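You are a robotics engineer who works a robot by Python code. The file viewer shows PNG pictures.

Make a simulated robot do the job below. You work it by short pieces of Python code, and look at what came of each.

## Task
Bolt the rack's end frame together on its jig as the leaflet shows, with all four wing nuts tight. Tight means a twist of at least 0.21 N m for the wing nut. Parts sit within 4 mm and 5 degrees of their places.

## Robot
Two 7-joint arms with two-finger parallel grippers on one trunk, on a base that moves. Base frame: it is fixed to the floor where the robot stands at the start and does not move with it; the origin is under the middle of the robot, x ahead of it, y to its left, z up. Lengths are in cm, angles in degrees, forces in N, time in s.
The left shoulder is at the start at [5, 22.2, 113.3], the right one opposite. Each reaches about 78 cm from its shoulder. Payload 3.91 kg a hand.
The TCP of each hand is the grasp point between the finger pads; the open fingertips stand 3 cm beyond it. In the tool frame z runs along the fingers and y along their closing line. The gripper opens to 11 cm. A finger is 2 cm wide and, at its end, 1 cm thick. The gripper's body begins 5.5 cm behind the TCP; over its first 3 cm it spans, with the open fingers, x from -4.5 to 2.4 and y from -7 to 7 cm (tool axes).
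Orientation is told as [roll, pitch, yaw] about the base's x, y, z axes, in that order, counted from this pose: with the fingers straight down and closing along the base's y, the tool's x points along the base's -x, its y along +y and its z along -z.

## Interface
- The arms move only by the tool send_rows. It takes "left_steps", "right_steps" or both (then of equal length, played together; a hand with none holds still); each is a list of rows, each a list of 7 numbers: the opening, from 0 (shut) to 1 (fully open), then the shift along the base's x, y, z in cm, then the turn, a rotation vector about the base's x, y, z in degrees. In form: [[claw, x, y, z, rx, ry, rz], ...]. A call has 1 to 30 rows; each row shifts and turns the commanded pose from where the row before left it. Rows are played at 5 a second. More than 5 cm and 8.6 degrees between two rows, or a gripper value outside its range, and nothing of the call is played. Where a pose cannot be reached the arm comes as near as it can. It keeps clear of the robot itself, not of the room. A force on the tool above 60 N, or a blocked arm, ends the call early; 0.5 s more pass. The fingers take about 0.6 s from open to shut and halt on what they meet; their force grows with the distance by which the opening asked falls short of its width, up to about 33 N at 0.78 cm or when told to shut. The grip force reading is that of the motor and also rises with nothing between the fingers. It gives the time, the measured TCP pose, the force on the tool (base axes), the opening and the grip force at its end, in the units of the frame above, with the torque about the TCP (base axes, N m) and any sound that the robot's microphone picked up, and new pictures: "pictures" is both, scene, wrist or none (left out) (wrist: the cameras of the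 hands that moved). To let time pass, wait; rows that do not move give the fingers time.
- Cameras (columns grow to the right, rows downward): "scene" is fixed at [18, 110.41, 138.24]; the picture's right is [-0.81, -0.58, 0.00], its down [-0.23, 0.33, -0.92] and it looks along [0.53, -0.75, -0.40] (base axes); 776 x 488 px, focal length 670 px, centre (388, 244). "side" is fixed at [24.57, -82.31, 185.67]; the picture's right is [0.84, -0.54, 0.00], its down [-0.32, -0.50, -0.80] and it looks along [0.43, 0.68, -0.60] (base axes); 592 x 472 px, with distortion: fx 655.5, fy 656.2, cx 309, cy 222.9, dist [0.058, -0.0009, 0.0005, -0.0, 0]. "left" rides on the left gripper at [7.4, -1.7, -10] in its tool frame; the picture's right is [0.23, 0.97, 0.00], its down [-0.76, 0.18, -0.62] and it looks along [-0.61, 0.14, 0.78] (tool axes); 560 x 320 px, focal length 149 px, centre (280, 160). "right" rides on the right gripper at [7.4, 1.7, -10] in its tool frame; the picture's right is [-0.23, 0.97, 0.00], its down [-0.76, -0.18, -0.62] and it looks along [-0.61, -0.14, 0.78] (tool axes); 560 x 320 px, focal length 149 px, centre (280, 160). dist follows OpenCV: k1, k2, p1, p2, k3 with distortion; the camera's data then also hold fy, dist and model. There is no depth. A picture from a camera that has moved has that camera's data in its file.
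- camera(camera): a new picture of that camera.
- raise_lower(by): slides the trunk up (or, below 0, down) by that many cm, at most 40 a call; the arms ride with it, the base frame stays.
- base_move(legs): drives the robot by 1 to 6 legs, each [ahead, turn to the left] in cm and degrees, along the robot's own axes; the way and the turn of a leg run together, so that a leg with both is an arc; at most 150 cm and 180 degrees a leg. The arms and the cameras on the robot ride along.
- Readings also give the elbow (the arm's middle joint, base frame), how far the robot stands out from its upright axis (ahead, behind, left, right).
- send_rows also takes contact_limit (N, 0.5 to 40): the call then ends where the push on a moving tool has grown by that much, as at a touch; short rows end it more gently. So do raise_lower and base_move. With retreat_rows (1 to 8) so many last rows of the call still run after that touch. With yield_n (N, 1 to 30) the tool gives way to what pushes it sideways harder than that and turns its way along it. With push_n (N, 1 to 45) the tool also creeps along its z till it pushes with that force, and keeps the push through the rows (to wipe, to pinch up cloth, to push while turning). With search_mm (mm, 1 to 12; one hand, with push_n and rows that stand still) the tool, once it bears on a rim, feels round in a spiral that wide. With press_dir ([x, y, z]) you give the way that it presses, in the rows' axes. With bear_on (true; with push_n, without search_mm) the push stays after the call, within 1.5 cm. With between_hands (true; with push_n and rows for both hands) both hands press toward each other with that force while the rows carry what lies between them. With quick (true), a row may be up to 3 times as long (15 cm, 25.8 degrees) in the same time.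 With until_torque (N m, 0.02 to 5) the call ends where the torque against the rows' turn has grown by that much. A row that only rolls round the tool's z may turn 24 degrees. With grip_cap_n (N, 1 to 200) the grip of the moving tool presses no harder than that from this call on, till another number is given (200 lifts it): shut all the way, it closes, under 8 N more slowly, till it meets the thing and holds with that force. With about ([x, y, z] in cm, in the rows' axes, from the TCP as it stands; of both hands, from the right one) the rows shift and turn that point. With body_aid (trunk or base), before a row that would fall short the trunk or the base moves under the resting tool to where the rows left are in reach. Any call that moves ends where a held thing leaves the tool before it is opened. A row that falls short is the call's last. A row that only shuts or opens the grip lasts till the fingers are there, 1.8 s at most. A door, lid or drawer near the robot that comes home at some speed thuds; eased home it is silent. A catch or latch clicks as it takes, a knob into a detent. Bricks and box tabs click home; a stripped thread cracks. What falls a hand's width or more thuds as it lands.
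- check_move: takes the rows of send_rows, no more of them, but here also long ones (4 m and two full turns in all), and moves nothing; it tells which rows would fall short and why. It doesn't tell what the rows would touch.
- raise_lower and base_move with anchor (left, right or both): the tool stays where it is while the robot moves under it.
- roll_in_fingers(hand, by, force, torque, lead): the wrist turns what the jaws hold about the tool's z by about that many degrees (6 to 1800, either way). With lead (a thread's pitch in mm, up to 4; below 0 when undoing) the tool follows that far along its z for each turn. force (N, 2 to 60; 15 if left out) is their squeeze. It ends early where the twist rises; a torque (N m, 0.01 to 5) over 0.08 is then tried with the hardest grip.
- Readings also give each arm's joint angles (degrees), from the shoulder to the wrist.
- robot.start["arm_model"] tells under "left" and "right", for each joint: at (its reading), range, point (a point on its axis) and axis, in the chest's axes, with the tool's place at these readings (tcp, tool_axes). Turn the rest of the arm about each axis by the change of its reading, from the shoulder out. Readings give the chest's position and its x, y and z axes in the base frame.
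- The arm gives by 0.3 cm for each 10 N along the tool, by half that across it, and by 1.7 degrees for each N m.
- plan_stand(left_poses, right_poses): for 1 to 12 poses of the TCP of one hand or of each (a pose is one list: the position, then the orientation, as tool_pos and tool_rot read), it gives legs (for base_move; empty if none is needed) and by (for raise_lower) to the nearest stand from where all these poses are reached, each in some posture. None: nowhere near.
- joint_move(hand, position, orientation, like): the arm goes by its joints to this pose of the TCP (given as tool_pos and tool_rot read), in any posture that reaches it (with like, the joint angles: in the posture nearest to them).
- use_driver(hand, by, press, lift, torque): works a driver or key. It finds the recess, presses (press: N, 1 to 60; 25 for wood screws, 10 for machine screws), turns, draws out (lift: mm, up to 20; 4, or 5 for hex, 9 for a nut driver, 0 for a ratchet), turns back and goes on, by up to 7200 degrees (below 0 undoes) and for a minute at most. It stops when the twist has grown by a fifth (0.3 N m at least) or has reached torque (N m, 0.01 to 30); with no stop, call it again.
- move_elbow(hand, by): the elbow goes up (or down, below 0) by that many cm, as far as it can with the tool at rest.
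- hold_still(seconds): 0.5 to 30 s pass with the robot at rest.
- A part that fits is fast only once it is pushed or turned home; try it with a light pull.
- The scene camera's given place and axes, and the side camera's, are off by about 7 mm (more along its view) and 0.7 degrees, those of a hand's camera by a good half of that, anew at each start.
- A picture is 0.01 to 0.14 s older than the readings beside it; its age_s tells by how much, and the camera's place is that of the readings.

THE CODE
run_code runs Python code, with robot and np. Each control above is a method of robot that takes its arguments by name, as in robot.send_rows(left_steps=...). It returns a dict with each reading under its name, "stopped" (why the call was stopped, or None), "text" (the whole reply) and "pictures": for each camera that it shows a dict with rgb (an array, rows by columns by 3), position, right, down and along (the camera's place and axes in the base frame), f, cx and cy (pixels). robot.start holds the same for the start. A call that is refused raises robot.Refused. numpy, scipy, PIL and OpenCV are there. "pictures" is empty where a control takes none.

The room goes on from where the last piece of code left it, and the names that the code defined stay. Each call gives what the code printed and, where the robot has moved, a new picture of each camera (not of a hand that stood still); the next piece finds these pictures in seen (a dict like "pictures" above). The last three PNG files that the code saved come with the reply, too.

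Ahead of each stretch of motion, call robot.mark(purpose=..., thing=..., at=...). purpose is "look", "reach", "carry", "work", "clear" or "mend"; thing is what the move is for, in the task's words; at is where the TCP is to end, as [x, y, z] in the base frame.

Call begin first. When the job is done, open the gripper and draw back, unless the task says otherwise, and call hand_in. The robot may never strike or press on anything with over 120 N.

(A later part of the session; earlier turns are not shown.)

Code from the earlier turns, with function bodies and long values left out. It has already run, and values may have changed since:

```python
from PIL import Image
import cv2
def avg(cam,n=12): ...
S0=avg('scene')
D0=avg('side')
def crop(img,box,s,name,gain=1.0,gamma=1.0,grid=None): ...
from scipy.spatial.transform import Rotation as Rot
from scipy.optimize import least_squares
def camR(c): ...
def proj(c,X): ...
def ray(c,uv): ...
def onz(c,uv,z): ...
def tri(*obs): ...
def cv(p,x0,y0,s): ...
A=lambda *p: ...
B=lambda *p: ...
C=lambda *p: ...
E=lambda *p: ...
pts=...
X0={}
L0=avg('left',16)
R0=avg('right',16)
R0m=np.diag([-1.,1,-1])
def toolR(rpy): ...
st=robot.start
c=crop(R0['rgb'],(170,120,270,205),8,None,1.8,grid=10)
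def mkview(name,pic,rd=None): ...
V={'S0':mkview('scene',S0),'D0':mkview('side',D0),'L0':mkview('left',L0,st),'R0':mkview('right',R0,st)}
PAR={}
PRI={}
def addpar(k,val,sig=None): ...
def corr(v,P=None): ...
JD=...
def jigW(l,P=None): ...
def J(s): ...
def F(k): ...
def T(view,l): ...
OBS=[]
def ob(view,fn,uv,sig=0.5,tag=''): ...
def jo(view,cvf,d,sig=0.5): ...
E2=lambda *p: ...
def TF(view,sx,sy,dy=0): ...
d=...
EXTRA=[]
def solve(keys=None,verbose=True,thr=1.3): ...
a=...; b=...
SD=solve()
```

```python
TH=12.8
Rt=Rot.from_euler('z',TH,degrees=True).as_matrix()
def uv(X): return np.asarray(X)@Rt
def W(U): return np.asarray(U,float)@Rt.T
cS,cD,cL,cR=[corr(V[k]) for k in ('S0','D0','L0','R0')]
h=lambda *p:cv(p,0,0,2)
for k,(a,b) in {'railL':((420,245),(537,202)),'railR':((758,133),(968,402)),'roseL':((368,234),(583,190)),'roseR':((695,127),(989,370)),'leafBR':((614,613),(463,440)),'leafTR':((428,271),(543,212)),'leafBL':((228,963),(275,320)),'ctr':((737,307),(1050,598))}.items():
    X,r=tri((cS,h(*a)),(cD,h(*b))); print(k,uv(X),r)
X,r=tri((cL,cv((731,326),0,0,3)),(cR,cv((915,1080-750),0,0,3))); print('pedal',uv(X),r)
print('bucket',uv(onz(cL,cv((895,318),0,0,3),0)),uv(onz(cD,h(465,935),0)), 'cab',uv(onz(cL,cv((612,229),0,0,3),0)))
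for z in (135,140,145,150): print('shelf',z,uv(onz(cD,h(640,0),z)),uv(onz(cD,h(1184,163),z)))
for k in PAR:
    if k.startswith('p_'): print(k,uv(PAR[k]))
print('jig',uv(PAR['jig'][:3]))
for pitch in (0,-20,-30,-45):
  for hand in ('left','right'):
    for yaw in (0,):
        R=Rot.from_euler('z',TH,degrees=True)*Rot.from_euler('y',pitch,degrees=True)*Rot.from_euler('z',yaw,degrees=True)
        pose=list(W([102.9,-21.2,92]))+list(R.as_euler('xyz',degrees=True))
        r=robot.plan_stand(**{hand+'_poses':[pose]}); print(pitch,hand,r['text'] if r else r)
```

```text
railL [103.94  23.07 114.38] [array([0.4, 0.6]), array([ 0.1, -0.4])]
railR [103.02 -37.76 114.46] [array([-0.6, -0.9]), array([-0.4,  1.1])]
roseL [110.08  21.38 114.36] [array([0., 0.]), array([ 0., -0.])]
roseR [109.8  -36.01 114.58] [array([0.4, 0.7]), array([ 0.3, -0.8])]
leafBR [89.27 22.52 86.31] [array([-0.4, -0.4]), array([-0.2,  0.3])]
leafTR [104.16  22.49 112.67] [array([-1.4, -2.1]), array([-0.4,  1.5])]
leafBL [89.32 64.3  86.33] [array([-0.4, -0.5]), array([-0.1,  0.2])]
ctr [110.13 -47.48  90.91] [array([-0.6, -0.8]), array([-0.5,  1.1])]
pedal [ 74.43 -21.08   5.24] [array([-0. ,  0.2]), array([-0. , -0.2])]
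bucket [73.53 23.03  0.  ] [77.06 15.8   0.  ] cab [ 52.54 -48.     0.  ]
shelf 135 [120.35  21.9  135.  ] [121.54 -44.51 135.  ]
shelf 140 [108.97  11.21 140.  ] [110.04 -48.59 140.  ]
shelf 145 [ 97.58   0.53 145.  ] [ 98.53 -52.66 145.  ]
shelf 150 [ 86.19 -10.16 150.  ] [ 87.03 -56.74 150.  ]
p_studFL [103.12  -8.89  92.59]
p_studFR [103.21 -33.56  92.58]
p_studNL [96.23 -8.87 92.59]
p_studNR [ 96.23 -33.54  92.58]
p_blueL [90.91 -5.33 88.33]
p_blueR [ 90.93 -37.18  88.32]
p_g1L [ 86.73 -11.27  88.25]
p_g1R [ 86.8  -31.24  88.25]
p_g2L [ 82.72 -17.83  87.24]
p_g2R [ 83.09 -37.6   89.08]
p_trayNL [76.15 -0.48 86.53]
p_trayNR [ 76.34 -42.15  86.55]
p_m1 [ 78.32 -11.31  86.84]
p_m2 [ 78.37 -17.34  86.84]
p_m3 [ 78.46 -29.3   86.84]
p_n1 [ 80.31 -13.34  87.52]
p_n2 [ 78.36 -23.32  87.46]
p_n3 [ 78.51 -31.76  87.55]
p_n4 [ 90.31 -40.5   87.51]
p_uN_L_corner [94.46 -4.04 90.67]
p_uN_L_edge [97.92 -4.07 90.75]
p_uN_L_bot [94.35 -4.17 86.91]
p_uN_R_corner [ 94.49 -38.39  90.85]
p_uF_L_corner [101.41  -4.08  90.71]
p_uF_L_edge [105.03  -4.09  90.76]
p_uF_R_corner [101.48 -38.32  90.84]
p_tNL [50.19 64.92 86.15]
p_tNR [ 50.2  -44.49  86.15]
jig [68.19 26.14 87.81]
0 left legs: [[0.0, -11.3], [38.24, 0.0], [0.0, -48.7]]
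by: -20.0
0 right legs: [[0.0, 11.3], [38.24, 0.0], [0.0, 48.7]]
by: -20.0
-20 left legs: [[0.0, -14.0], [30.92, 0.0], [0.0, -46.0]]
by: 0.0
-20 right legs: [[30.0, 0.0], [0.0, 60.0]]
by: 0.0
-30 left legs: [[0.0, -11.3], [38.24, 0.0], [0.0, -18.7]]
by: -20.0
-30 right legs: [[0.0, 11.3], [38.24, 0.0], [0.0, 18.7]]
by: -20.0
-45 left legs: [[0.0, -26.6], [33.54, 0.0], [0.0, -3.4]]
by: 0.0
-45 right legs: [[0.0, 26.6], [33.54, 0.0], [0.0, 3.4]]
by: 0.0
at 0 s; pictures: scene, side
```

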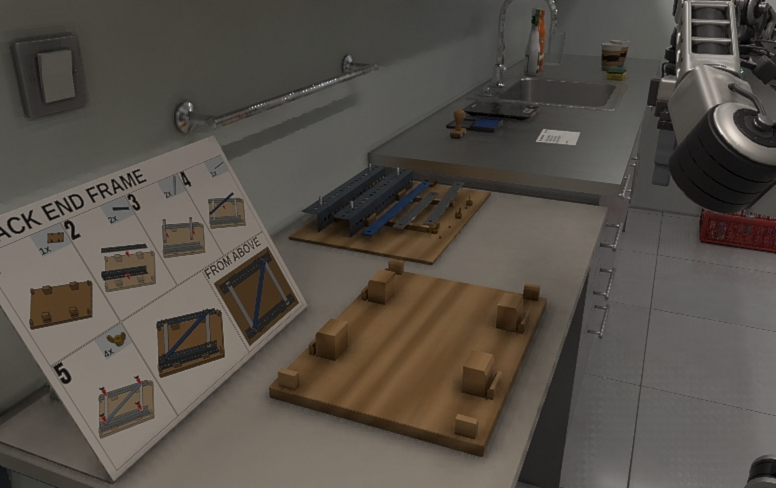

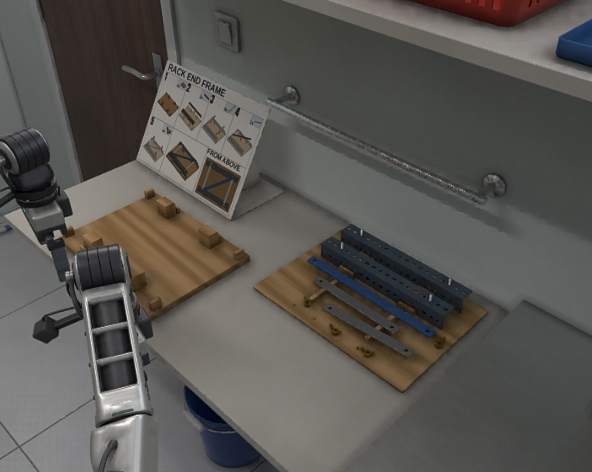

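```python
import time
def endpose(legs,x=-0.3,y=0.07,h=0.):
    for a,t in legs:
        if abs(t)<1e-6: x+=a*np.cos(np.radians(h)); y+=a*np.sin(np.radians(h))
        else:
            ch=2*a/np.radians(t)*np.sin(np.radians(t)/2); x+=ch*np.cos(np.radians(h+t/2)); y+=ch*np.sin(np.radians(h+t/2)); h+=t
    return x,y,h
def pose(U,R): return list(W(U))+list(Rot.from_matrix(Rt@R).as_euler('xyz',degrees=True))
I3=np.eye(3)
for u in (85,95,105,110,115,125):
    r=robot.plan_stand(right_poses=[pose([u,-5,100],I3)])
    if r.get('legs') is not None:
        x,y,hh=endpose(r['legs']); print(u,'R',uv([x,y,0])[:2],hh-TH,r['by'])
    else: print(u,r['text'])
for u in (75,80,85,90,95,100):
    r=robot.plan_stand(right_poses=[pose([u,-12,100],I3)],left_poses=[pose([u,32,100],I3)])
    if r.get('legs') is not None:
        x,y,hh=endpose(r['legs']); print(u,'both',uv([x,y,0])[:2],hh-TH,r['by'])
    else: print(u,r['text'])
print(onz(cL,(283,3),10),onz(cS,(765,465),20),onz(cS,(765,465),10))
```

```text
85 R [33.95 15.45] 2.1999999999999993 0.0
95 R [28.98 -6.51] 47.2 0.0
105 R [30.64  0.78] 77.2 0.0
110 legs: None
by: None
115 legs: None
by: None
125 legs: None
by: None
75 both [30.64  0.78] -12.8 0.0
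80 both [33.95 15.45] -12.8 0.0
85 both [33.95 15.45] 2.1999999999999993 0.0
90 both [35.63 22.74] 2.1999999999999993 0.0
95 legs: None
by: None
100 legs: None
by: None
[13.83 12.77 10.  ] [ 16.35 -52.95  20.  ] [ 16.25 -66.82  10.  ]
at 0 s; pictures: scene, side
```

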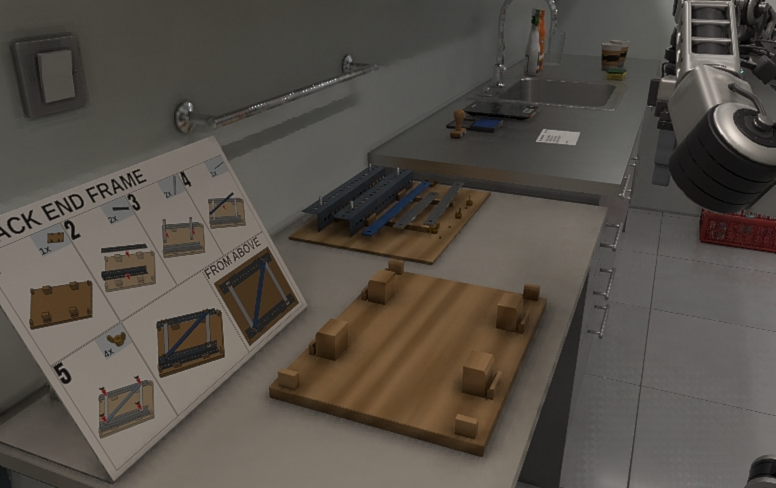

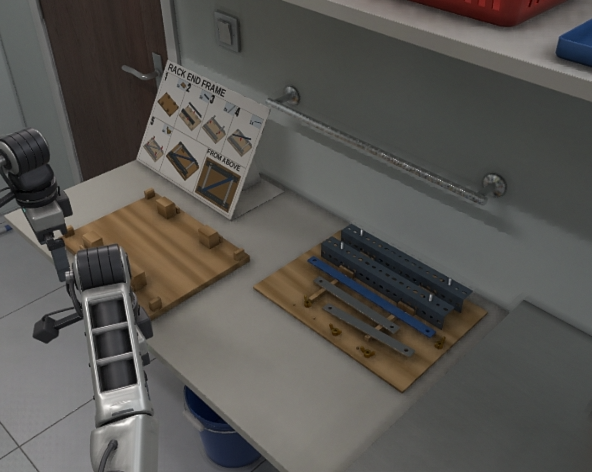

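```python
AM=st['arm_model']
def fk(hand,q):
    m=AM[hand]; R=np.eye(3); t=np.zeros(3); pts=[]; axs=[]
    for i in range(7):
        p=np.array(m['point'][i]); a=np.array(m['axis'][i]); a=a/np.linalg.norm(a)
        pts.append(R@p+t); axs.append(R@a)
        Ri=Rot.from_rotvec(a*np.radians(q[i]-m['at'][i])).as_matrix()
        t=R@(p-Ri@p)+t; R=R@Ri
    return R@np.array(m['tcp'])+t, R@np.array(m['tool_axes']).T, np.array(pts), np.array(axs)
def Rz(a): return Rot.from_euler('z',a,degrees=True).as_matrix()
def Rx(a): return Rot.from_euler('x',a,degrees=True).as_matrix()
def Ry(a): return Rot.from_euler('y',a,degrees=True).as_matrix()
def ik(hand,U,Rtab,stand,q0,wq=0.002):
    # U, Rtab: tool place and matrix in the table frame; stand=(u,v,chest z,heading)
    Rc=Rz(stand[3]); p=Rc.T@(np.array(U)-np.array(stand[:3])); R=Rc.T@Rtab
    lo,hi=np.array(AM[hand]['range']).T
    def f(q):
        a,b,_,_=fk(hand,q); return np.r_[a-p,20*Rot.from_matrix(b@R.T).as_rotvec(),wq*(q-q0)]
    s=least_squares(f,np.clip(q0,lo+1.1,hi-1.1),bounds=(lo+1,hi-1))
    _,_,pp,_=fk(hand,s.x)
    return s.x,np.linalg.norm(s.fun[:6]),pp@Rc.T+np.array(stand[:3])
def down(az): return Rz(az-180)@R0m   # fingers down, camera side toward azimuth az (table frame)
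q0=np.array(AM['right']['at'])
tg={'upN':([96.2,-21.2,91.5],down(90)),'jigN':([58.2,26.1,92.3],down(90)),
 'upF':([103.2,-21.2,91.8],Rx(-55)@down(-90)),'mid':([80,0,103],Rz(90)@Rx(-55)@down(-90)),'jigF':([78.2,26.1,92.6],Rz(180)@Rx(-55)@down(-90)),
 'g1':([86.8,-21.2,90.5],down(90)),'barL':([68.2,38.5,94],down(0)),'barR':([68.2,13.8,94],down(0)),
 'n4':([90.3,-40.5,90],down(0)),'NL':([58.2,38.5,95],down(90)),'FL':([78.2,38.5,95],down(45)),'NR':([58.2,13.8,95],down(90)),'FR':([78.2,13.8,95],down(45))}
print((Rx(-55)@down(-90)))
for stand in [(30.4,6.8,113.3,40),(32,7,113.3,35),(32,9,113.3,30)]:
    print(stand)
    q=q0
    for k,(U,R) in tg.items():
        q,e,pp=ik('right',U,R,stand,q); print(' ',k,q.round(0),round(e,2),'sh',pp[1].round(0),'elb',pp[3].round(0),'wr',pp[5].round(0))
crop(S0['rgb'],(700,420,776,488),8,'a.png',2)
```

```text
[[ 0.   -1.    0.  ]
 [-0.57 -0.   -0.82]
 [ 0.82  0.   -0.57]]
(30.4, 6.8, 113.3, 40)
  upN [ 80.  92. -86.  72. -88.  84. -70.] 0.0 sh [ 49.  -7. 113.] elb [ 69. -29. 113.] wr [ 96. -21. 111.]
  jigN [ 83.  23. -87. 116. -95.  93.  43.] 0.0 sh [ 49.  -7. 113.] elb [ 76.   4. 110.] wr [ 58.  26. 111.]
  upF [ 101.   62. -146.   81. -125.   92. -171.] 16.78 sh [ 49.  -7. 113.] elb [ 77. -17. 115.] wr [92. -2. 95.]
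  mid [ 120.   19. -146.  143. -113.  114. -171.] 14.22 sh [ 49.  -7. 113.] elb [ 74.   3. 126.] wr [ 57.  11. 104.]
  jigF [ 161.  -22. -146.  143. -163.   42. -171.] 22.12 sh [ 49.  -7. 113.] elb [ 49.   9. 139.] wr [ 53.  15. 111.]
  g1 [ 169.  -22. -146.  143. -163.  -35. -171.] 48.36 sh [ 49.  -7. 113.] elb [ 46.   7. 140.] wr [ 53.  15. 113.]
  barL [ 155.  -22. -146.  113. -163.  -13. -116.] 15.35 sh [ 49.  -7. 113.] elb [ 51.  11. 137.] wr [ 55.  28. 114.]
  barR [ 169.  -22. -146.  143. -163.   -9. -118.] 12.72 sh [ 49.  -7. 113.] elb [ 46.   7. 140.] wr [ 53.  15. 113.]
  n4 [ 169.  -22. -146.  143. -163.  -49. -120.] 62.36 sh [ 49.  -7. 113.] elb [ 46.   7. 140.] wr [ 53.  15. 113.]
  NL [ 151.  -22. -146.  101. -163.  -34. -171.] 13.85 sh [ 49.  -7. 113.] elb [ 52.  12. 136.] wr [ 56.  32. 117.]
  FL [ 108.    8. -146.   56. -163.  -56. -171.] 19.08 sh [ 49.  -7. 113.] elb [ 73.   9. 121.] wr [ 85.  32. 109.]
  NR [ 169.  -22. -137.  143. -163.  -13. -171.] 12.48 sh [ 49.  -7. 113.] elb [ 46.   7. 140.] wr [ 50.  15. 112.]
  FR [ 169.  -22. -146.  143. -163.   -3. -162.] 22.14 sh [ 49.  -7. 113.] elb [ 46.   7. 140.] wr [ 53.  15. 113.]
(32, 7, 113.3, 35)
  upN [ 79.  86. -84.  74. -89.  85. -67.] 0.0 sh [ 49.  -8. 113.] elb [ 69. -30. 113.] wr [ 96. -21. 111.]
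  jigN [ 82.  15. -86. 113. -97.  94.  42.] 0.0 sh [ 49.  -8. 113.] elb [ 76.   3. 109.] wr [ 58.  26. 111.]
  upF [ 103.   56. -146.   83. -122.   93. -171.] 16.29 sh [ 49.  -8. 113.] elb [ 77. -18. 116.] wr [92. -2. 96.]
  mid [ 124.   10. -146.  143. -112.  107. -171.] 13.21 sh [ 49.  -8. 113.] elb [ 72.   3. 129.] wr [ 58.  10. 104.]
  jigF [ 157.  -22. -146.  141. -163.   46. -171.] 20.5 sh [ 49.  -8. 113.] elb [ 52.   8. 138.] wr [ 55.  14. 110.]
  g1 [ 169.  -22. -146.  143. -163.  -30. -171.] 46.54 sh [ 49.  -8. 113.] elb [ 47.   6. 140.] wr [ 55.  13. 113.]
  barL [ 149.  -22. -146.  105. -163.  -19. -121.] 12.51 sh [ 49.  -8. 113.] elb [ 55.  11. 136.] wr [ 59.  29. 114.]
  barR [ 169.  -22. -146.  143. -163.   -7. -123.] 10.21 sh [ 49.  -8. 113.] elb [ 47.   6. 140.] wr [ 55.  13. 113.]
  n4 [ 169.  -22. -146.  143. -163.  -45. -125.] 60.29 sh [ 49.  -8. 113.] elb [ 47.   6. 140.] wr [ 55.  13. 113.]
  NL [ 149.  -22. -144.   97. -163.  -38. -171.] 14.54 sh [ 49.  -8. 113.] elb [ 54.  11. 136.] wr [ 59.  32. 117.]
  FL [ 118.    3. -146.   75. -163.  -36. -171.] 17.79 sh [ 49.  -8. 113.] elb [ 71.   7. 126.] wr [ 79.  30. 111.]
  NR [ 169.  -22. -133.  143. -163.  -10. -171.] 12.49 sh [ 49.  -8. 113.] elb [ 47.   6. 140.] wr [ 51.  14. 112.]
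  FR [ 169.  -22. -146.  143. -163.   -0. -167.] 19.38 sh [ 49.  -8. 113.] elb [ 47.   6. 140.] wr [ 55.  13. 113.]
(32, 9, 113.3, 30)
  upN [ 78.  79. -81.  68. -91.  87. -71.] 0.0 sh [ 47.  -8. 113.] elb [ 68. -29. 112.] wr [ 96. -21. 111.]
  jigN [ 80.  13. -85. 113. -98.  97.  40.] 0.0 sh [ 47.  -8. 113.] elb [ 75.   3. 108.] wr [ 58.  26. 111.]
  upF [ 102.   51. -146.   82. -124.   90. -171.] 16.76 sh [ 47.  -8. 113.] elb [ 75. -18. 116.] wr [91. -3. 96.]
  mid [ 127.    5. -146.  143. -114.  103. -171.] 13.52 sh [ 47.  -8. 113.] elb [ 70.   3. 130.] wr [ 57.  11. 105.]
  jigF [ 155.  -22. -146.  138. -163.   45. -171.] 20.52 sh [ 47.  -8. 113.] elb [ 52.   9. 137.] wr [ 56.  15. 109.]
  g1 [ 169.  -22. -146.  143. -163.  -26. -171.] 47.04 sh [ 47.  -8. 113.] elb [ 47.   6. 140.] wr [ 56.  13. 113.]
  barL [ 146.  -22. -146.  101. -163.  -23. -126.] 10.76 sh [ 47.  -8. 113.] elb [ 56.  11. 135.] wr [ 62.  30. 114.]
  barR [ 169.  -22. -146.  142. -163.   -9. -127.] 9.63 sh [ 47.  -8. 113.] elb [ 47.   6. 140.] wr [ 56.  14. 113.]
  n4 [ 169.  -22. -146.  143. -163.  -40. -129.] 60.58 sh [ 47.  -8. 113.] elb [ 47.   6. 140.] wr [ 56.  13. 113.]
  NL [ 152.  -22. -139.  101. -163.  -36. -171.] 15.47 sh [ 47.  -8. 113.] elb [ 53.  10. 137.] wr [ 58.  31. 118.]
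  FL [ 124.   -3. -146.   81. -163.  -31. -171.] 17.1 sh [ 47.  -8. 113.] elb [ 68.   7. 128.] wr [ 76.  30. 112.]
  NR [ 169.  -22. -130.  143. -163.  -10. -171.] 13.65 sh [ 47.  -8. 113.] elb [ 47.   6. 140.] wr [ 50.  14. 112.]
  FR [ 169.  -22. -146.  143. -163.    2. -171.] 18.6 sh [ 47.  -8. 113.] elb [ 47.   6. 140.] wr [ 56.  13. 113.]
at 0 s; pictures: a.png
```

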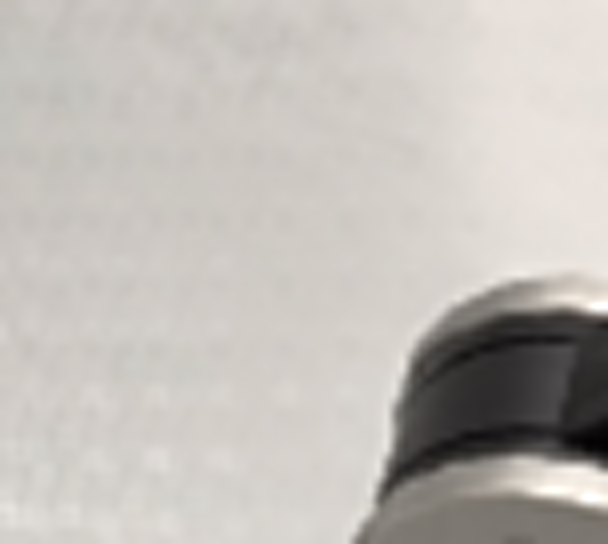

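```python
def ikb(hand,U,R,stand,seed=(80,60,-75,90,-80,95)):
    best=None
    for j7 in (-120,0,120):
        s=ik(hand,U,R,stand,np.r_[seed,j7])
        if best is None or s[1]<best[1]-1e-3: best=s
    return best
for stand in [(30.4,6.8,113.3,40),(32,7,113.3,35),(31,6,113.3,45)]:
    print(stand)
    for k,(U,R) in tg.items():
        q,e,pp=ikb('right',U,R,stand); print(' ',k,q.round(0),round(e,2),'sh',pp[1].round(0),'elb',pp[3].round(0),'wr',pp[5].round(0))
    pl=fk('left',AM['left']['at']); Rc=Rz(stand[3]); print('left',Rc@pl[0]+stand[:3],Rc@pl[2][3]+stand[:3],Rc@pl[2][1]+stand[:3])
    pl=fk('right',AM['right']['at']); print('right',Rc@pl[0]+stand[:3])
print(uv([-0.3,0.07,0]),uv(cS['position']),uv(cD['position']))
```

```text
(30.4, 6.8, 113.3, 40)
  upN [ 75.  92. -81.  72. -88.  84. -70.] 0.0 sh [ 49.  -7. 113.] elb [ 69. -29. 113.] wr [ 96. -21. 111.]
  jigN [ 80.  23. -84. 116. -97.  96.  42.] 0.0 sh [ 49.  -7. 113.] elb [ 76.   4. 109.] wr [ 58.  26. 111.]
  upF [  77.   60.  -91.   44. -135.  101.  116.] 0.0 sh [ 49.  -7. 113.] elb [ 77. -15. 109.] wr [103.  -6. 103.]
  mid [  81.   83.  -74.  143. -134.  105.   93.] 4.06 sh [ 49.  -7. 113.] elb [ 72. -26. 113.] wr [ 69.   3. 116.]
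  jigF [  58.   63.  -71.  113. -103.   32.   -4.] 0.0 sh [ 49.  -7. 113.] elb [ 75. -18. 106.] wr [ 78.  11. 103.]
  g1 [ 75. 109. -87.  99. -87.  78. -59.] 0.0 sh [ 49.  -7. 113.] elb [ 61. -34. 115.] wr [ 87. -21. 110.]
  barL [ 85.   9. -83.  73. -97.  95. 103.] 0.0 sh [ 49.  -7. 113.] elb [ 73.  10. 111.] wr [ 68.  38. 113.]
  barR [ 80.  56. -79. 129. -93.  95. 113.] 0.0 sh [ 49.  -7. 113.] elb [ 77. -13. 110.] wr [ 68.  14. 113.]
  n4 [ 77. 105. -94.  55. -77.  78. -11.] 0.0 sh [ 49.  -7. 113.] elb [ 63. -33. 114.] wr [ 90. -40. 109.]
  NL [ 87.   3. -85.  83. -94.  95.  30.] 0.0 sh [ 49.  -7. 113.] elb [ 71.  13. 112.] wr [ 58.  38. 114.]
  FL [ 87.   9. -82.  52. -97.  94.  38.] 0.0 sh [ 49.  -7. 113.] elb [ 73.  10. 112.] wr [ 78.  38. 114.]
  NR [ 82.  43. -80. 142. -90.  98.  48.] 0.0 sh [ 49.  -7. 113.] elb [ 78.  -7. 110.] wr [ 58.  14. 114.]
  FR [ 81.  59. -78. 112. -93.  96.  47.] 0.0 sh [ 49.  -7. 113.] elb [ 77. -15. 111.] wr [ 78.  14. 114.]
left [ 47.31  43.45 113.78] [ 24.39  55.71 120.21] [ 19.95  27.04 113.3 ]
right [ 68.58  19.87 111.64]
(32, 7, 113.3, 35)
  upN [ 75.  86. -79.  74. -90.  86. -67.] 0.0 sh [ 49.  -8. 113.] elb [ 69. -30. 113.] wr [ 96. -21. 111.]
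  jigN [ 81.  15. -85. 113. -97.  96.  42.] 0.0 sh [ 49.  -8. 113.] elb [ 76.   3. 109.] wr [ 58.  26. 111.]
  upF [  78.   54.  -92.   46. -136.  103.  117.] 0.0 sh [ 49.  -8. 113.] elb [ 77. -16. 109.] wr [103.  -6. 103.]
  mid [  80.   73.  -73.  143. -136.  110.   95.] 3.79 sh [ 49.  -8. 113.] elb [ 73. -25. 112.] wr [ 68.   3. 115.]
  jigF [  58.   55.  -69.  112. -107.   36.   -3.] 0.0 sh [ 49.  -8. 113.] elb [ 75. -18. 104.] wr [ 78.  11. 103.]
  g1 [ 75. 103. -85. 101. -89.  79. -57.] 0.0 sh [ 49.  -8. 113.] elb [ 62. -35. 115.] wr [ 87. -21. 110.]
  barL [ 85.   1. -84.  68. -97.  94. 102.] 0.0 sh [ 49.  -8. 113.] elb [ 72.  10. 111.] wr [ 68.  38. 113.]
  barR [ 81.  48. -80. 128. -93.  96. 114.] 0.0 sh [ 49.  -8. 113.] elb [ 78. -13. 110.] wr [ 68.  14. 113.]
  n4 [ 75. 102. -90.  60. -80.  78.  -8.] 0.0 sh [ 49.  -8. 113.] elb [ 63. -35. 114.] wr [ 90. -40. 109.]
  NL [ 87.  -5. -85.  79. -94.  94.  29.] 0.0 sh [ 49.  -8. 113.] elb [ 70.  12. 112.] wr [ 58.  38. 114.]
  FL [ 88.   0. -83.  47. -96.  94.  37.] 0.0 sh [ 49.  -8. 113.] elb [ 72.  10. 112.] wr [ 78.  38. 114.]
  NR [ 82.  35. -81. 140. -91.  98.  49.] 0.0 sh [ 49.  -8. 113.] elb [ 78.  -6. 110.] wr [ 58.  14. 114.]
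  FR [ 82.  51. -78. 110. -93.  97.  48.] 0.0 sh [ 49.  -8. 113.] elb [ 78. -15. 111.] wr [ 78.  14. 114.]
left [ 52.04  42.04 113.78] [ 30.27  56.24 120.21] [ 23.35  28.07 113.3 ]
right [ 71.18  16.69 111.64]
(31, 6, 113.3, 45)
  upN [ 75. 101. -84.  77. -85.  82. -69.] 0.0 sh [ 50.  -6. 113.] elb [ 69. -29. 114.] wr [ 96. -21. 111.]
  jigN [ 80.  27. -83. 119. -97.  96.  46.] 0.0 sh [ 50.  -6. 113.] elb [ 78.   5. 109.] wr [ 58.  26. 111.]
  upF [  73.   70.  -87.   54. -135.  104.  119.] 0.0 sh [ 50.  -6. 113.] elb [ 78. -17. 110.] wr [103.  -6. 103.]
  mid [  83.   87.  -74.  143. -129.  108.   94.] 5.55 sh [ 50.  -6. 113.] elb [ 74. -25. 113.] wr [ 70.   4. 117.]
  jigF [  58.   70.  -72.  117. -108.   28.    3.] 0.0 sh [ 50.  -6. 113.] elb [ 77. -18. 107.] wr [ 78.  11. 103.]
  g1 [ 76. 117. -90. 103. -87.  77. -60.] 0.0 sh [ 50.  -6. 113.] elb [ 62. -34. 116.] wr [ 87. -21. 110.]
  barL [ 84.  15. -82.  78. -97.  95. 107.] 0.0 sh [ 50.  -6. 113.] elb [ 75.  11. 111.] wr [ 68.  38. 113.]
  barR [ 79.  61. -78. 133. -93.  95. 116.] 0.0 sh [ 50.  -6. 113.] elb [ 79. -13. 111.] wr [ 68.  14. 113.]
  n4 [ 82. 114. -98.  59. -79.  78. -11.] 0.0 sh [ 50.  -6. 113.] elb [ 63. -33. 115.] wr [ 90. -40. 109.]
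  NL [ 86.   7. -84.  87. -94.  95.  34.] 0.0 sh [ 50.  -6. 113.] elb [ 73.  14. 112.] wr [ 58.  38. 114.]
  FL [ 88.  16. -84.  60. -95.  94.  43.] 0.0 sh [ 50.  -6. 113.] elb [ 75.  10. 112.] wr [ 78.  38. 114.]
  NR [ 83.  45. -82. 143. -89.  96.  52.] 0.64 sh [ 50.  -6. 113.] elb [ 80.  -5. 111.] wr [ 59.  15. 114.]
  FR [ 80.  66. -77. 116. -92.  96.  50.] 0.0 sh [ 50.  -6. 113.] elb [ 79. -15. 111.] wr [ 78.  14. 114.]
left [ 44.65  43.99 113.78] [ 20.75  54.2  120.21] [ 18.82  25.25 113.3 ]
right [ 67.9   22.35 111.64]
[-0.28  0.13  0.  ] [ 41.55 104.06 137.93] [  5.92 -85.48 185.25]
at 0 s; pictures: none, as the robot has not moved
```

```python
robot.mark(purpose='reach',thing='upright (drive to the bench)',at=[round(float(x),1) for x in W([70,18,111.7])])
r=robot.base_move(legs=[[22.0,33.5]]); print(r['text']); last=r
```

```text
t: 2.6
left_tool_pos: [41.85, 40.83, 113.74]
left_tool_rot: [0.0, -0.2, 33.6]
left_wrist_force: [-0.7, -0.2, 0.2]
left_moment: [0.0, 0.0, -0.06]
left_grip_width: 11.0
left_grip_force: 0.0
left_joint angles: [105.9, 43.4, -70.2, 108.7, -67.5, 114.4, -107.7]
left_elbow: [20.38, 55.57, 120.51]
right_tool_pos: [60.41, 15.01, 111.63]
right_tool_rot: [-0.1, 0.0, 33.5]
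right_wrist_force: [0.3, -0.4, -0.1]
right_moment: [0.01, -0.04, -0.04]
right_grip_width: 11.0
right_grip_force: 0.1
right_joint angles: [98.8, 37.7, -66.1, 107.7, -73.1, 115.2, -104.7]
right_elbow: [67.08, -10.19, 118.13]
trunk travel left (down, up): [-37.5, 10.7]
robot x, y, heading: [20.68, 6.18, 33.3]
stands out: [42.2, 29.3, 48.1, 45.8]
chest position: [20.9, 6.26, 113.23]
chest axes: [[0.8337, 0.5523, -0.0001], [-0.5523, 0.8337, 0.0], [0.0001, 0.0, 1.0]]
at 3 s; pictures: scene, right, left, side
```

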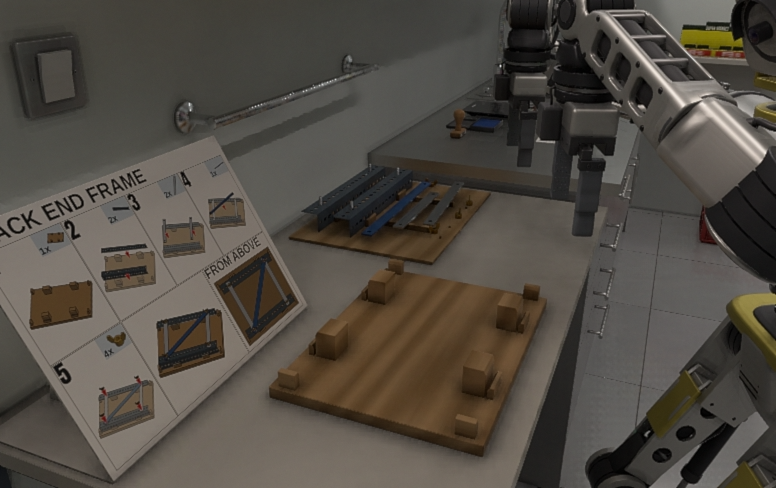

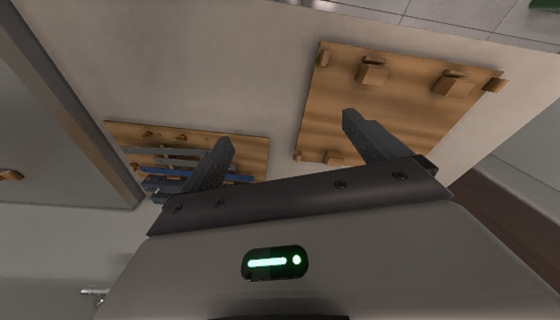

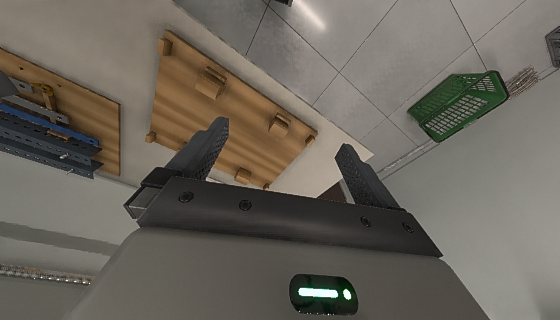

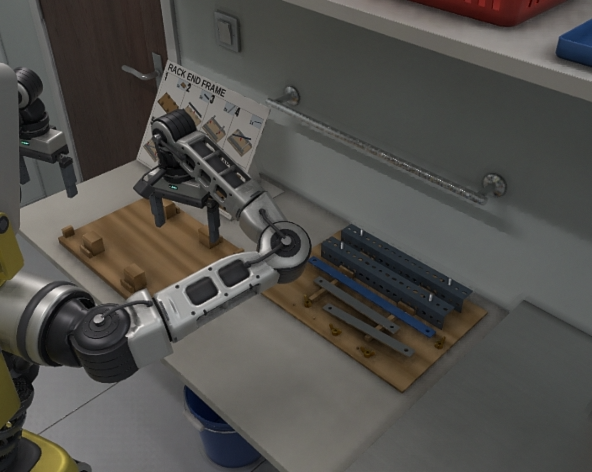

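```python
cp=np.array(r['chest position']); Rc=np.array(r['chest axes']).T
def onloc(c,px,yl):
    d=Rc.T@ray(c,px); o=Rc.T@(c['position']-np.r_[cp[:2],0]); return o+d*(yl-o[1])/d[1]
for px in [(728,302),(722,325),(683,370),(648,412),(612,455),(588,475)]:
    print(px,[onloc(cS,px,y).round(0) for y in (8,14)])
for px in [(22,432),(65,462)]: print(px,[onloc(cD,px,y).round(0) for y in (-8,-14)])
def snap(tag,cams,rd,n=8):
    for c in cams:
        V[c[0].upper()+tag if c!='side' else 'D'+tag]=mkview(c,avg(c,n),rd)
snap('1',['left','right','scene','side'],r)
for k in ('L1','R1'):
    v=V[k]; print(v['tR'].T@(v['position']-v['tp']), (camR(v)@v['tR']).round(3).ravel())
for k in ('L0','R0'):
    v=V[k]; print(v['tR'].T@(v['position']-v['tp']), (camR(v)@v['tR']).round(3).ravel())
def box(us,vs,zs):
    L=[]
    for u in us:
        for v in vs: L.append(([u,v,zs[0]],[u,v,zs[1]]))
    for z in zs:
        for u in us: L.append(([u,vs[0],z],[u,vs[1],z]))
        for v in vs: L.append(([us[0],v,z],[us[1],v,z]))
    return np.array(L,float)
def jiglines():
    g={k:PAR['J'+k][0] for k in JD}; L=[box((-g['a'],g['a']),(-g['b'],g['b']),(-g['t'],0))]
    for su in (1,-1):
        for sv in (1,-1):
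            L+= [box((su*g['ui'],su*g['uo']),(sv*g['v1'],sv*g['v2']),(0,g['hb'])),box((su*g['l1'],su*g['l2']),(sv*g['v1'],sv*g['v2']),(0,g['hl'])),box((su*g['su1'],su*g['su2']),(sv*g['sv1'],sv*g['sv2']),(0,g['hs']))]
    return jigW(np.concatenate(L))
def overlay(vn,bx,s,name,lines=None,pts=None,gain=1.5,grid=10,gamma=1.0):
    c=corr(V[vn]); im=crop(c['rgb'],bx,s,None,gain,gamma,grid)
    f=lambda X:((proj(c,X)-np.array(bx[:2])+0.5)*s)
    if lines is not None:
        for l in lines:
            a,b=f(l); cv2.line(im,tuple((a*16).astype(int).tolist()),tuple((b*16).astype(int).tolist()),(0,255,255),1,cv2.LINE_AA,4)
    if pts is not None:
        for p in f(np.array(pts)): cv2.drawMarker(im,tuple(np.round(p).astype(int).tolist()),(255,0,0),cv2.MARKER_CROSS,9,1)
    if name: Image.fromarray(im).save(name)
    return im
allp=[PAR[k] for k in PAR if k.startswith('p_')]
overlay('R1',(285,30,515,175),7,'a.png',jiglines())
overlay('L1',(0,20,330,195),5,'b.png',jiglines(),allp)
overlay('R1',(95,110,280,210),8,'c.png',None,allp)
```

```text
(728, 302) [array([12.,  8., 95.]), array([15., 14., 98.])]
(722, 325) [array([12.,  8., 92.]), array([15., 14., 95.])]
(683, 370) [array([16.,  8., 84.]), array([18., 14., 88.])]
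(648, 412) [array([19.,  8., 77.]), array([22., 14., 81.])]
(612, 455) [array([23.,  8., 69.]), array([26., 14., 74.])]
(588, 475) [array([26.,  8., 65.]), array([28., 14., 70.])]
(22, 432) [array([-3., -8., 95.]), array([ -7., -14., 103.])]
(65, 462) [array([ 2., -8., 79.]), array([ -2., -14.,  89.])]
[  7.33  -1.82 -10.05] [ 0.23  0.97 -0.   -0.76  0.18 -0.62 -0.6   0.14  0.78]
[ 7.62  1.59 -9.91] [-0.23  0.97 -0.   -0.76 -0.18 -0.62 -0.61 -0.14  0.78]
[  7.11  -1.76 -10.25] [ 0.23  0.97  0.   -0.76  0.18 -0.62 -0.61  0.14  0.78]
[ 7.49  1.68 -9.85] [-0.23  0.97  0.   -0.76 -0.18 -0.63 -0.61 -0.14  0.78]
at 3 s; pictures: a.png, b.png, c.png
```

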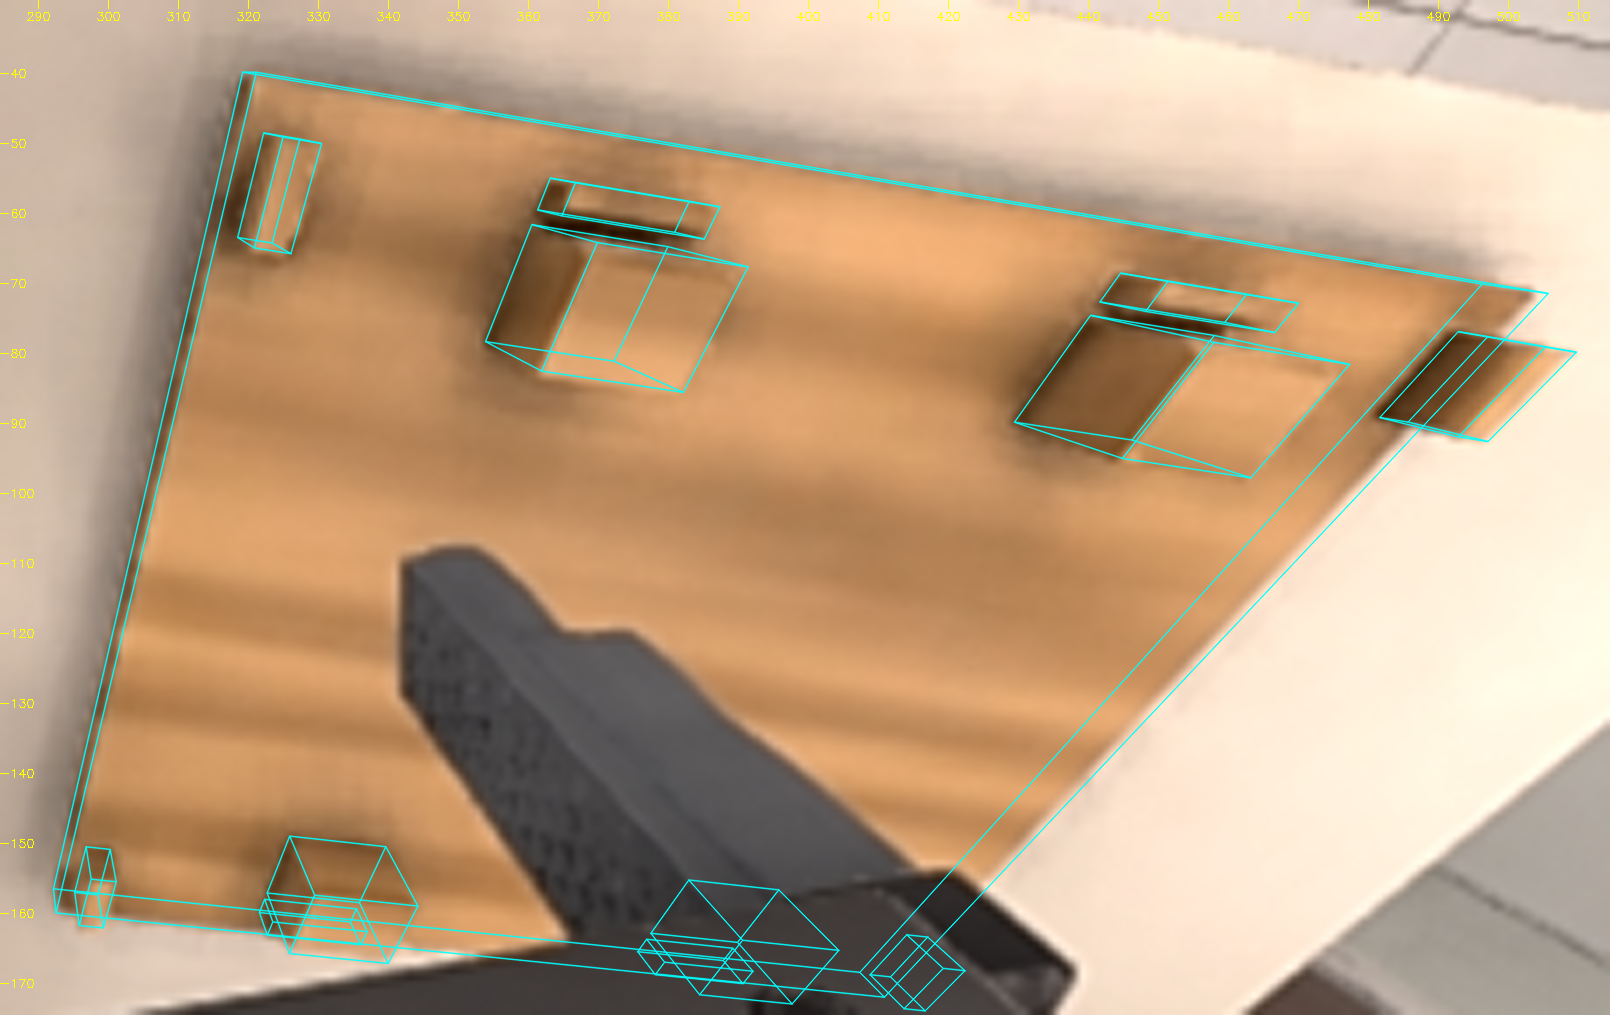

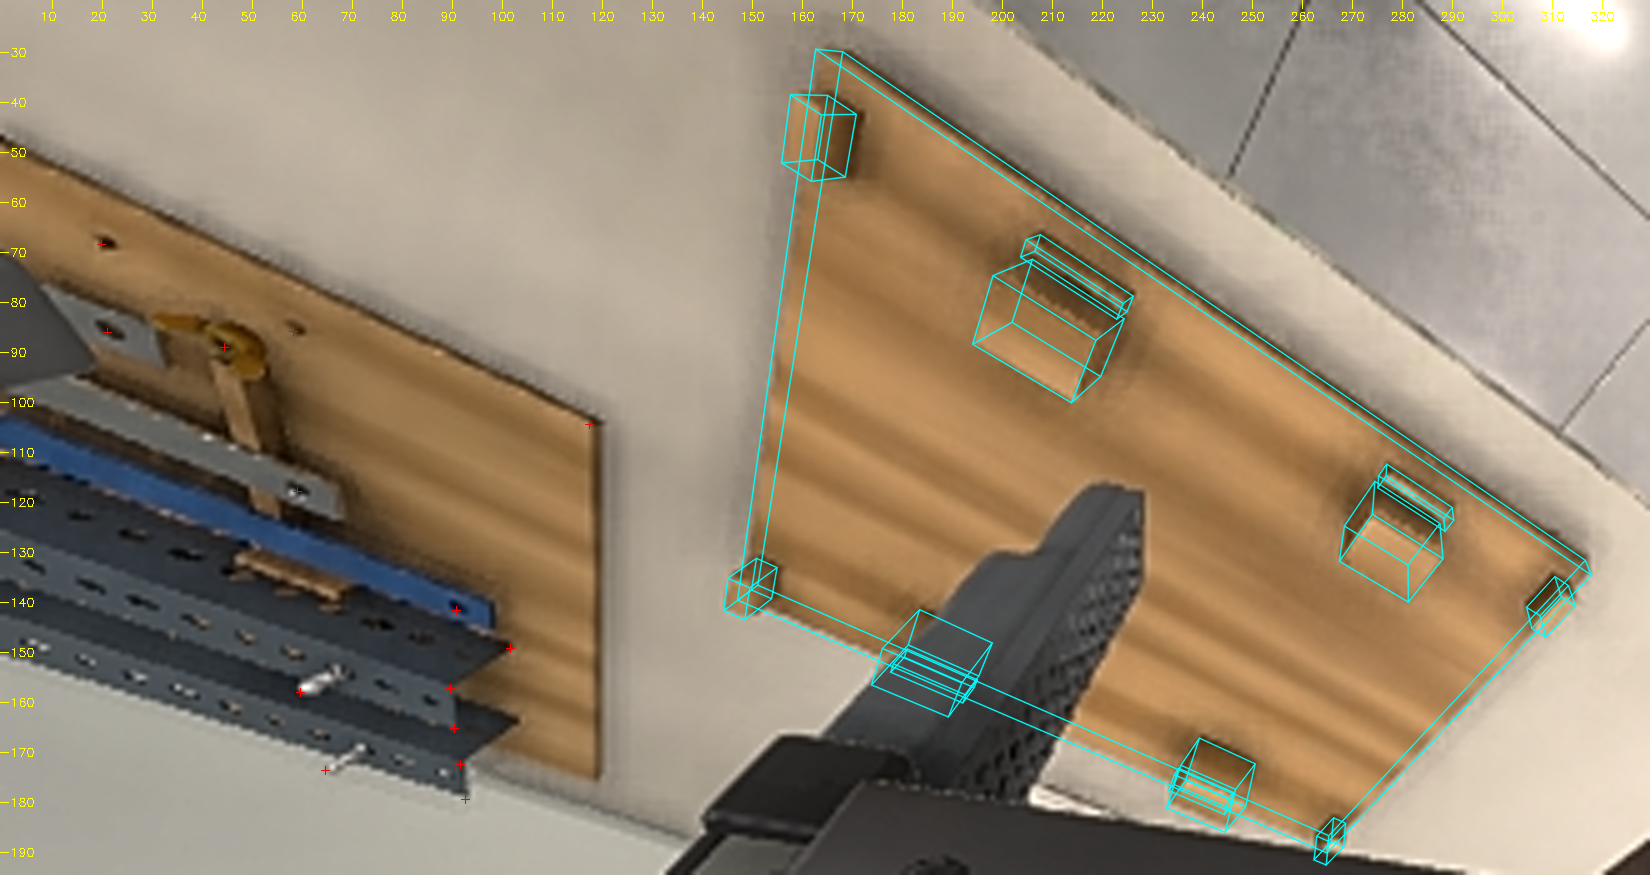

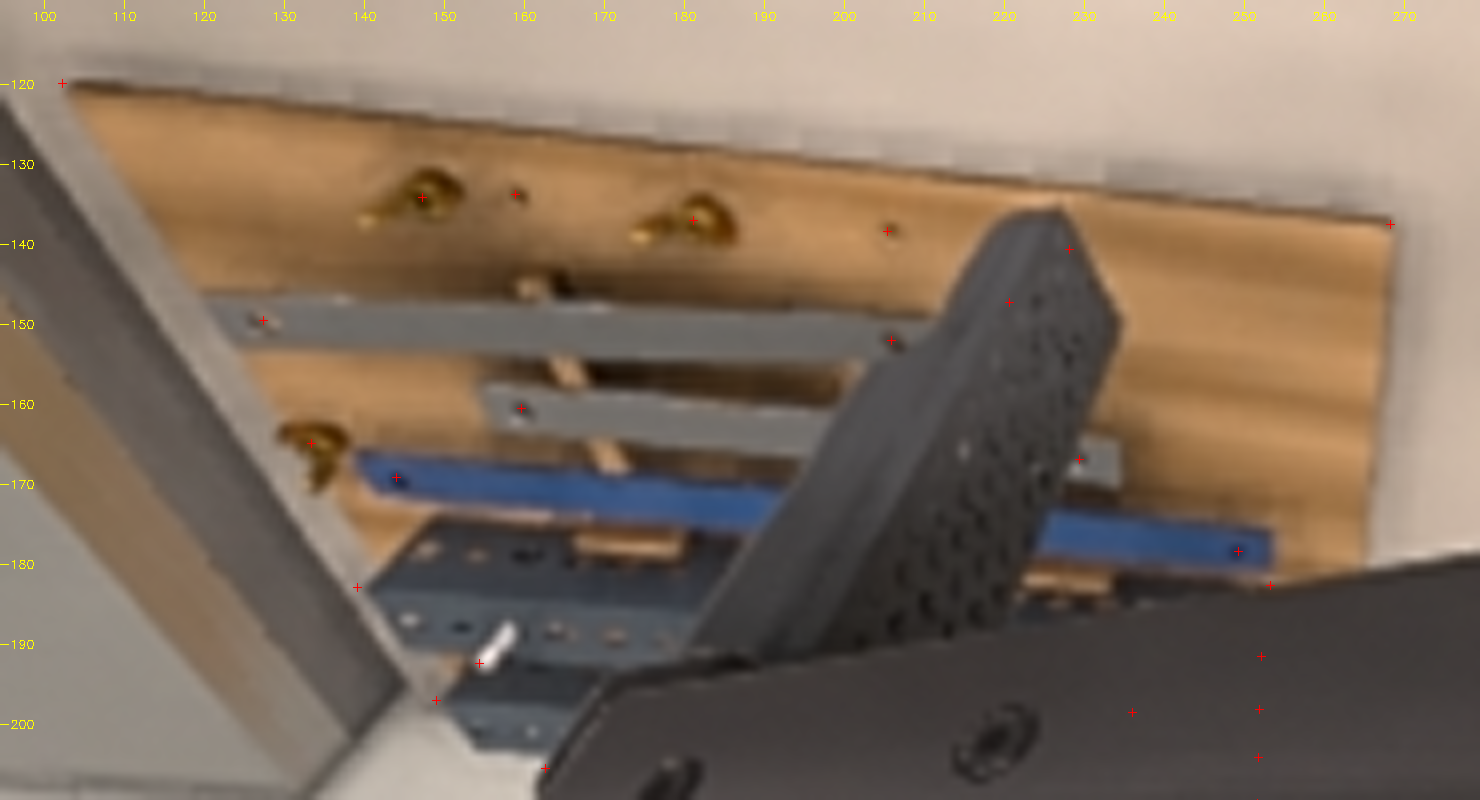

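```python
def localcam(c,cp,hd):
    R=Rz(hd); d={k:c[k] for k in c}; d['position']=R.T@(c['position']-np.r_[cp[:2],0])
    for k in ('right','down','along'): d[k]=R.T@c[k]
    return d
cS1=localcam(cS,cp,33.5); cD1=localcam(cD,cp,33.5)
print(tri((cS,(749,475)),(cS1,(587,470))))
a=crop(V['S1']['rgb'],(570,200,776,488),4,None,1.7,grid=20); b=crop(V['D1']['rgb'],(0,184,150,472),4,None,1.7,grid=20)
Image.fromarray(np.hstack([a,b])).save('a.png')
a=crop(V['R1']['rgb'],(230,0,400,30),8,None,1.3,grid=10); b=crop(V['L1']['rgb'],(200,0,370,30),8,None,1.3,grid=10);c=crop(V['R0']['rgb'],(230,0,400,30),8,None,1.3,grid=10)
Image.fromarray(np.vstack([a,b,c])).save('b.png')
```

```text
(array([ 18.53, -15.53,  43.98]), [array([ 1.6, -2.1]), array([-0.7,  2.7])])
at 3 s; pictures: a.png, b.png
```

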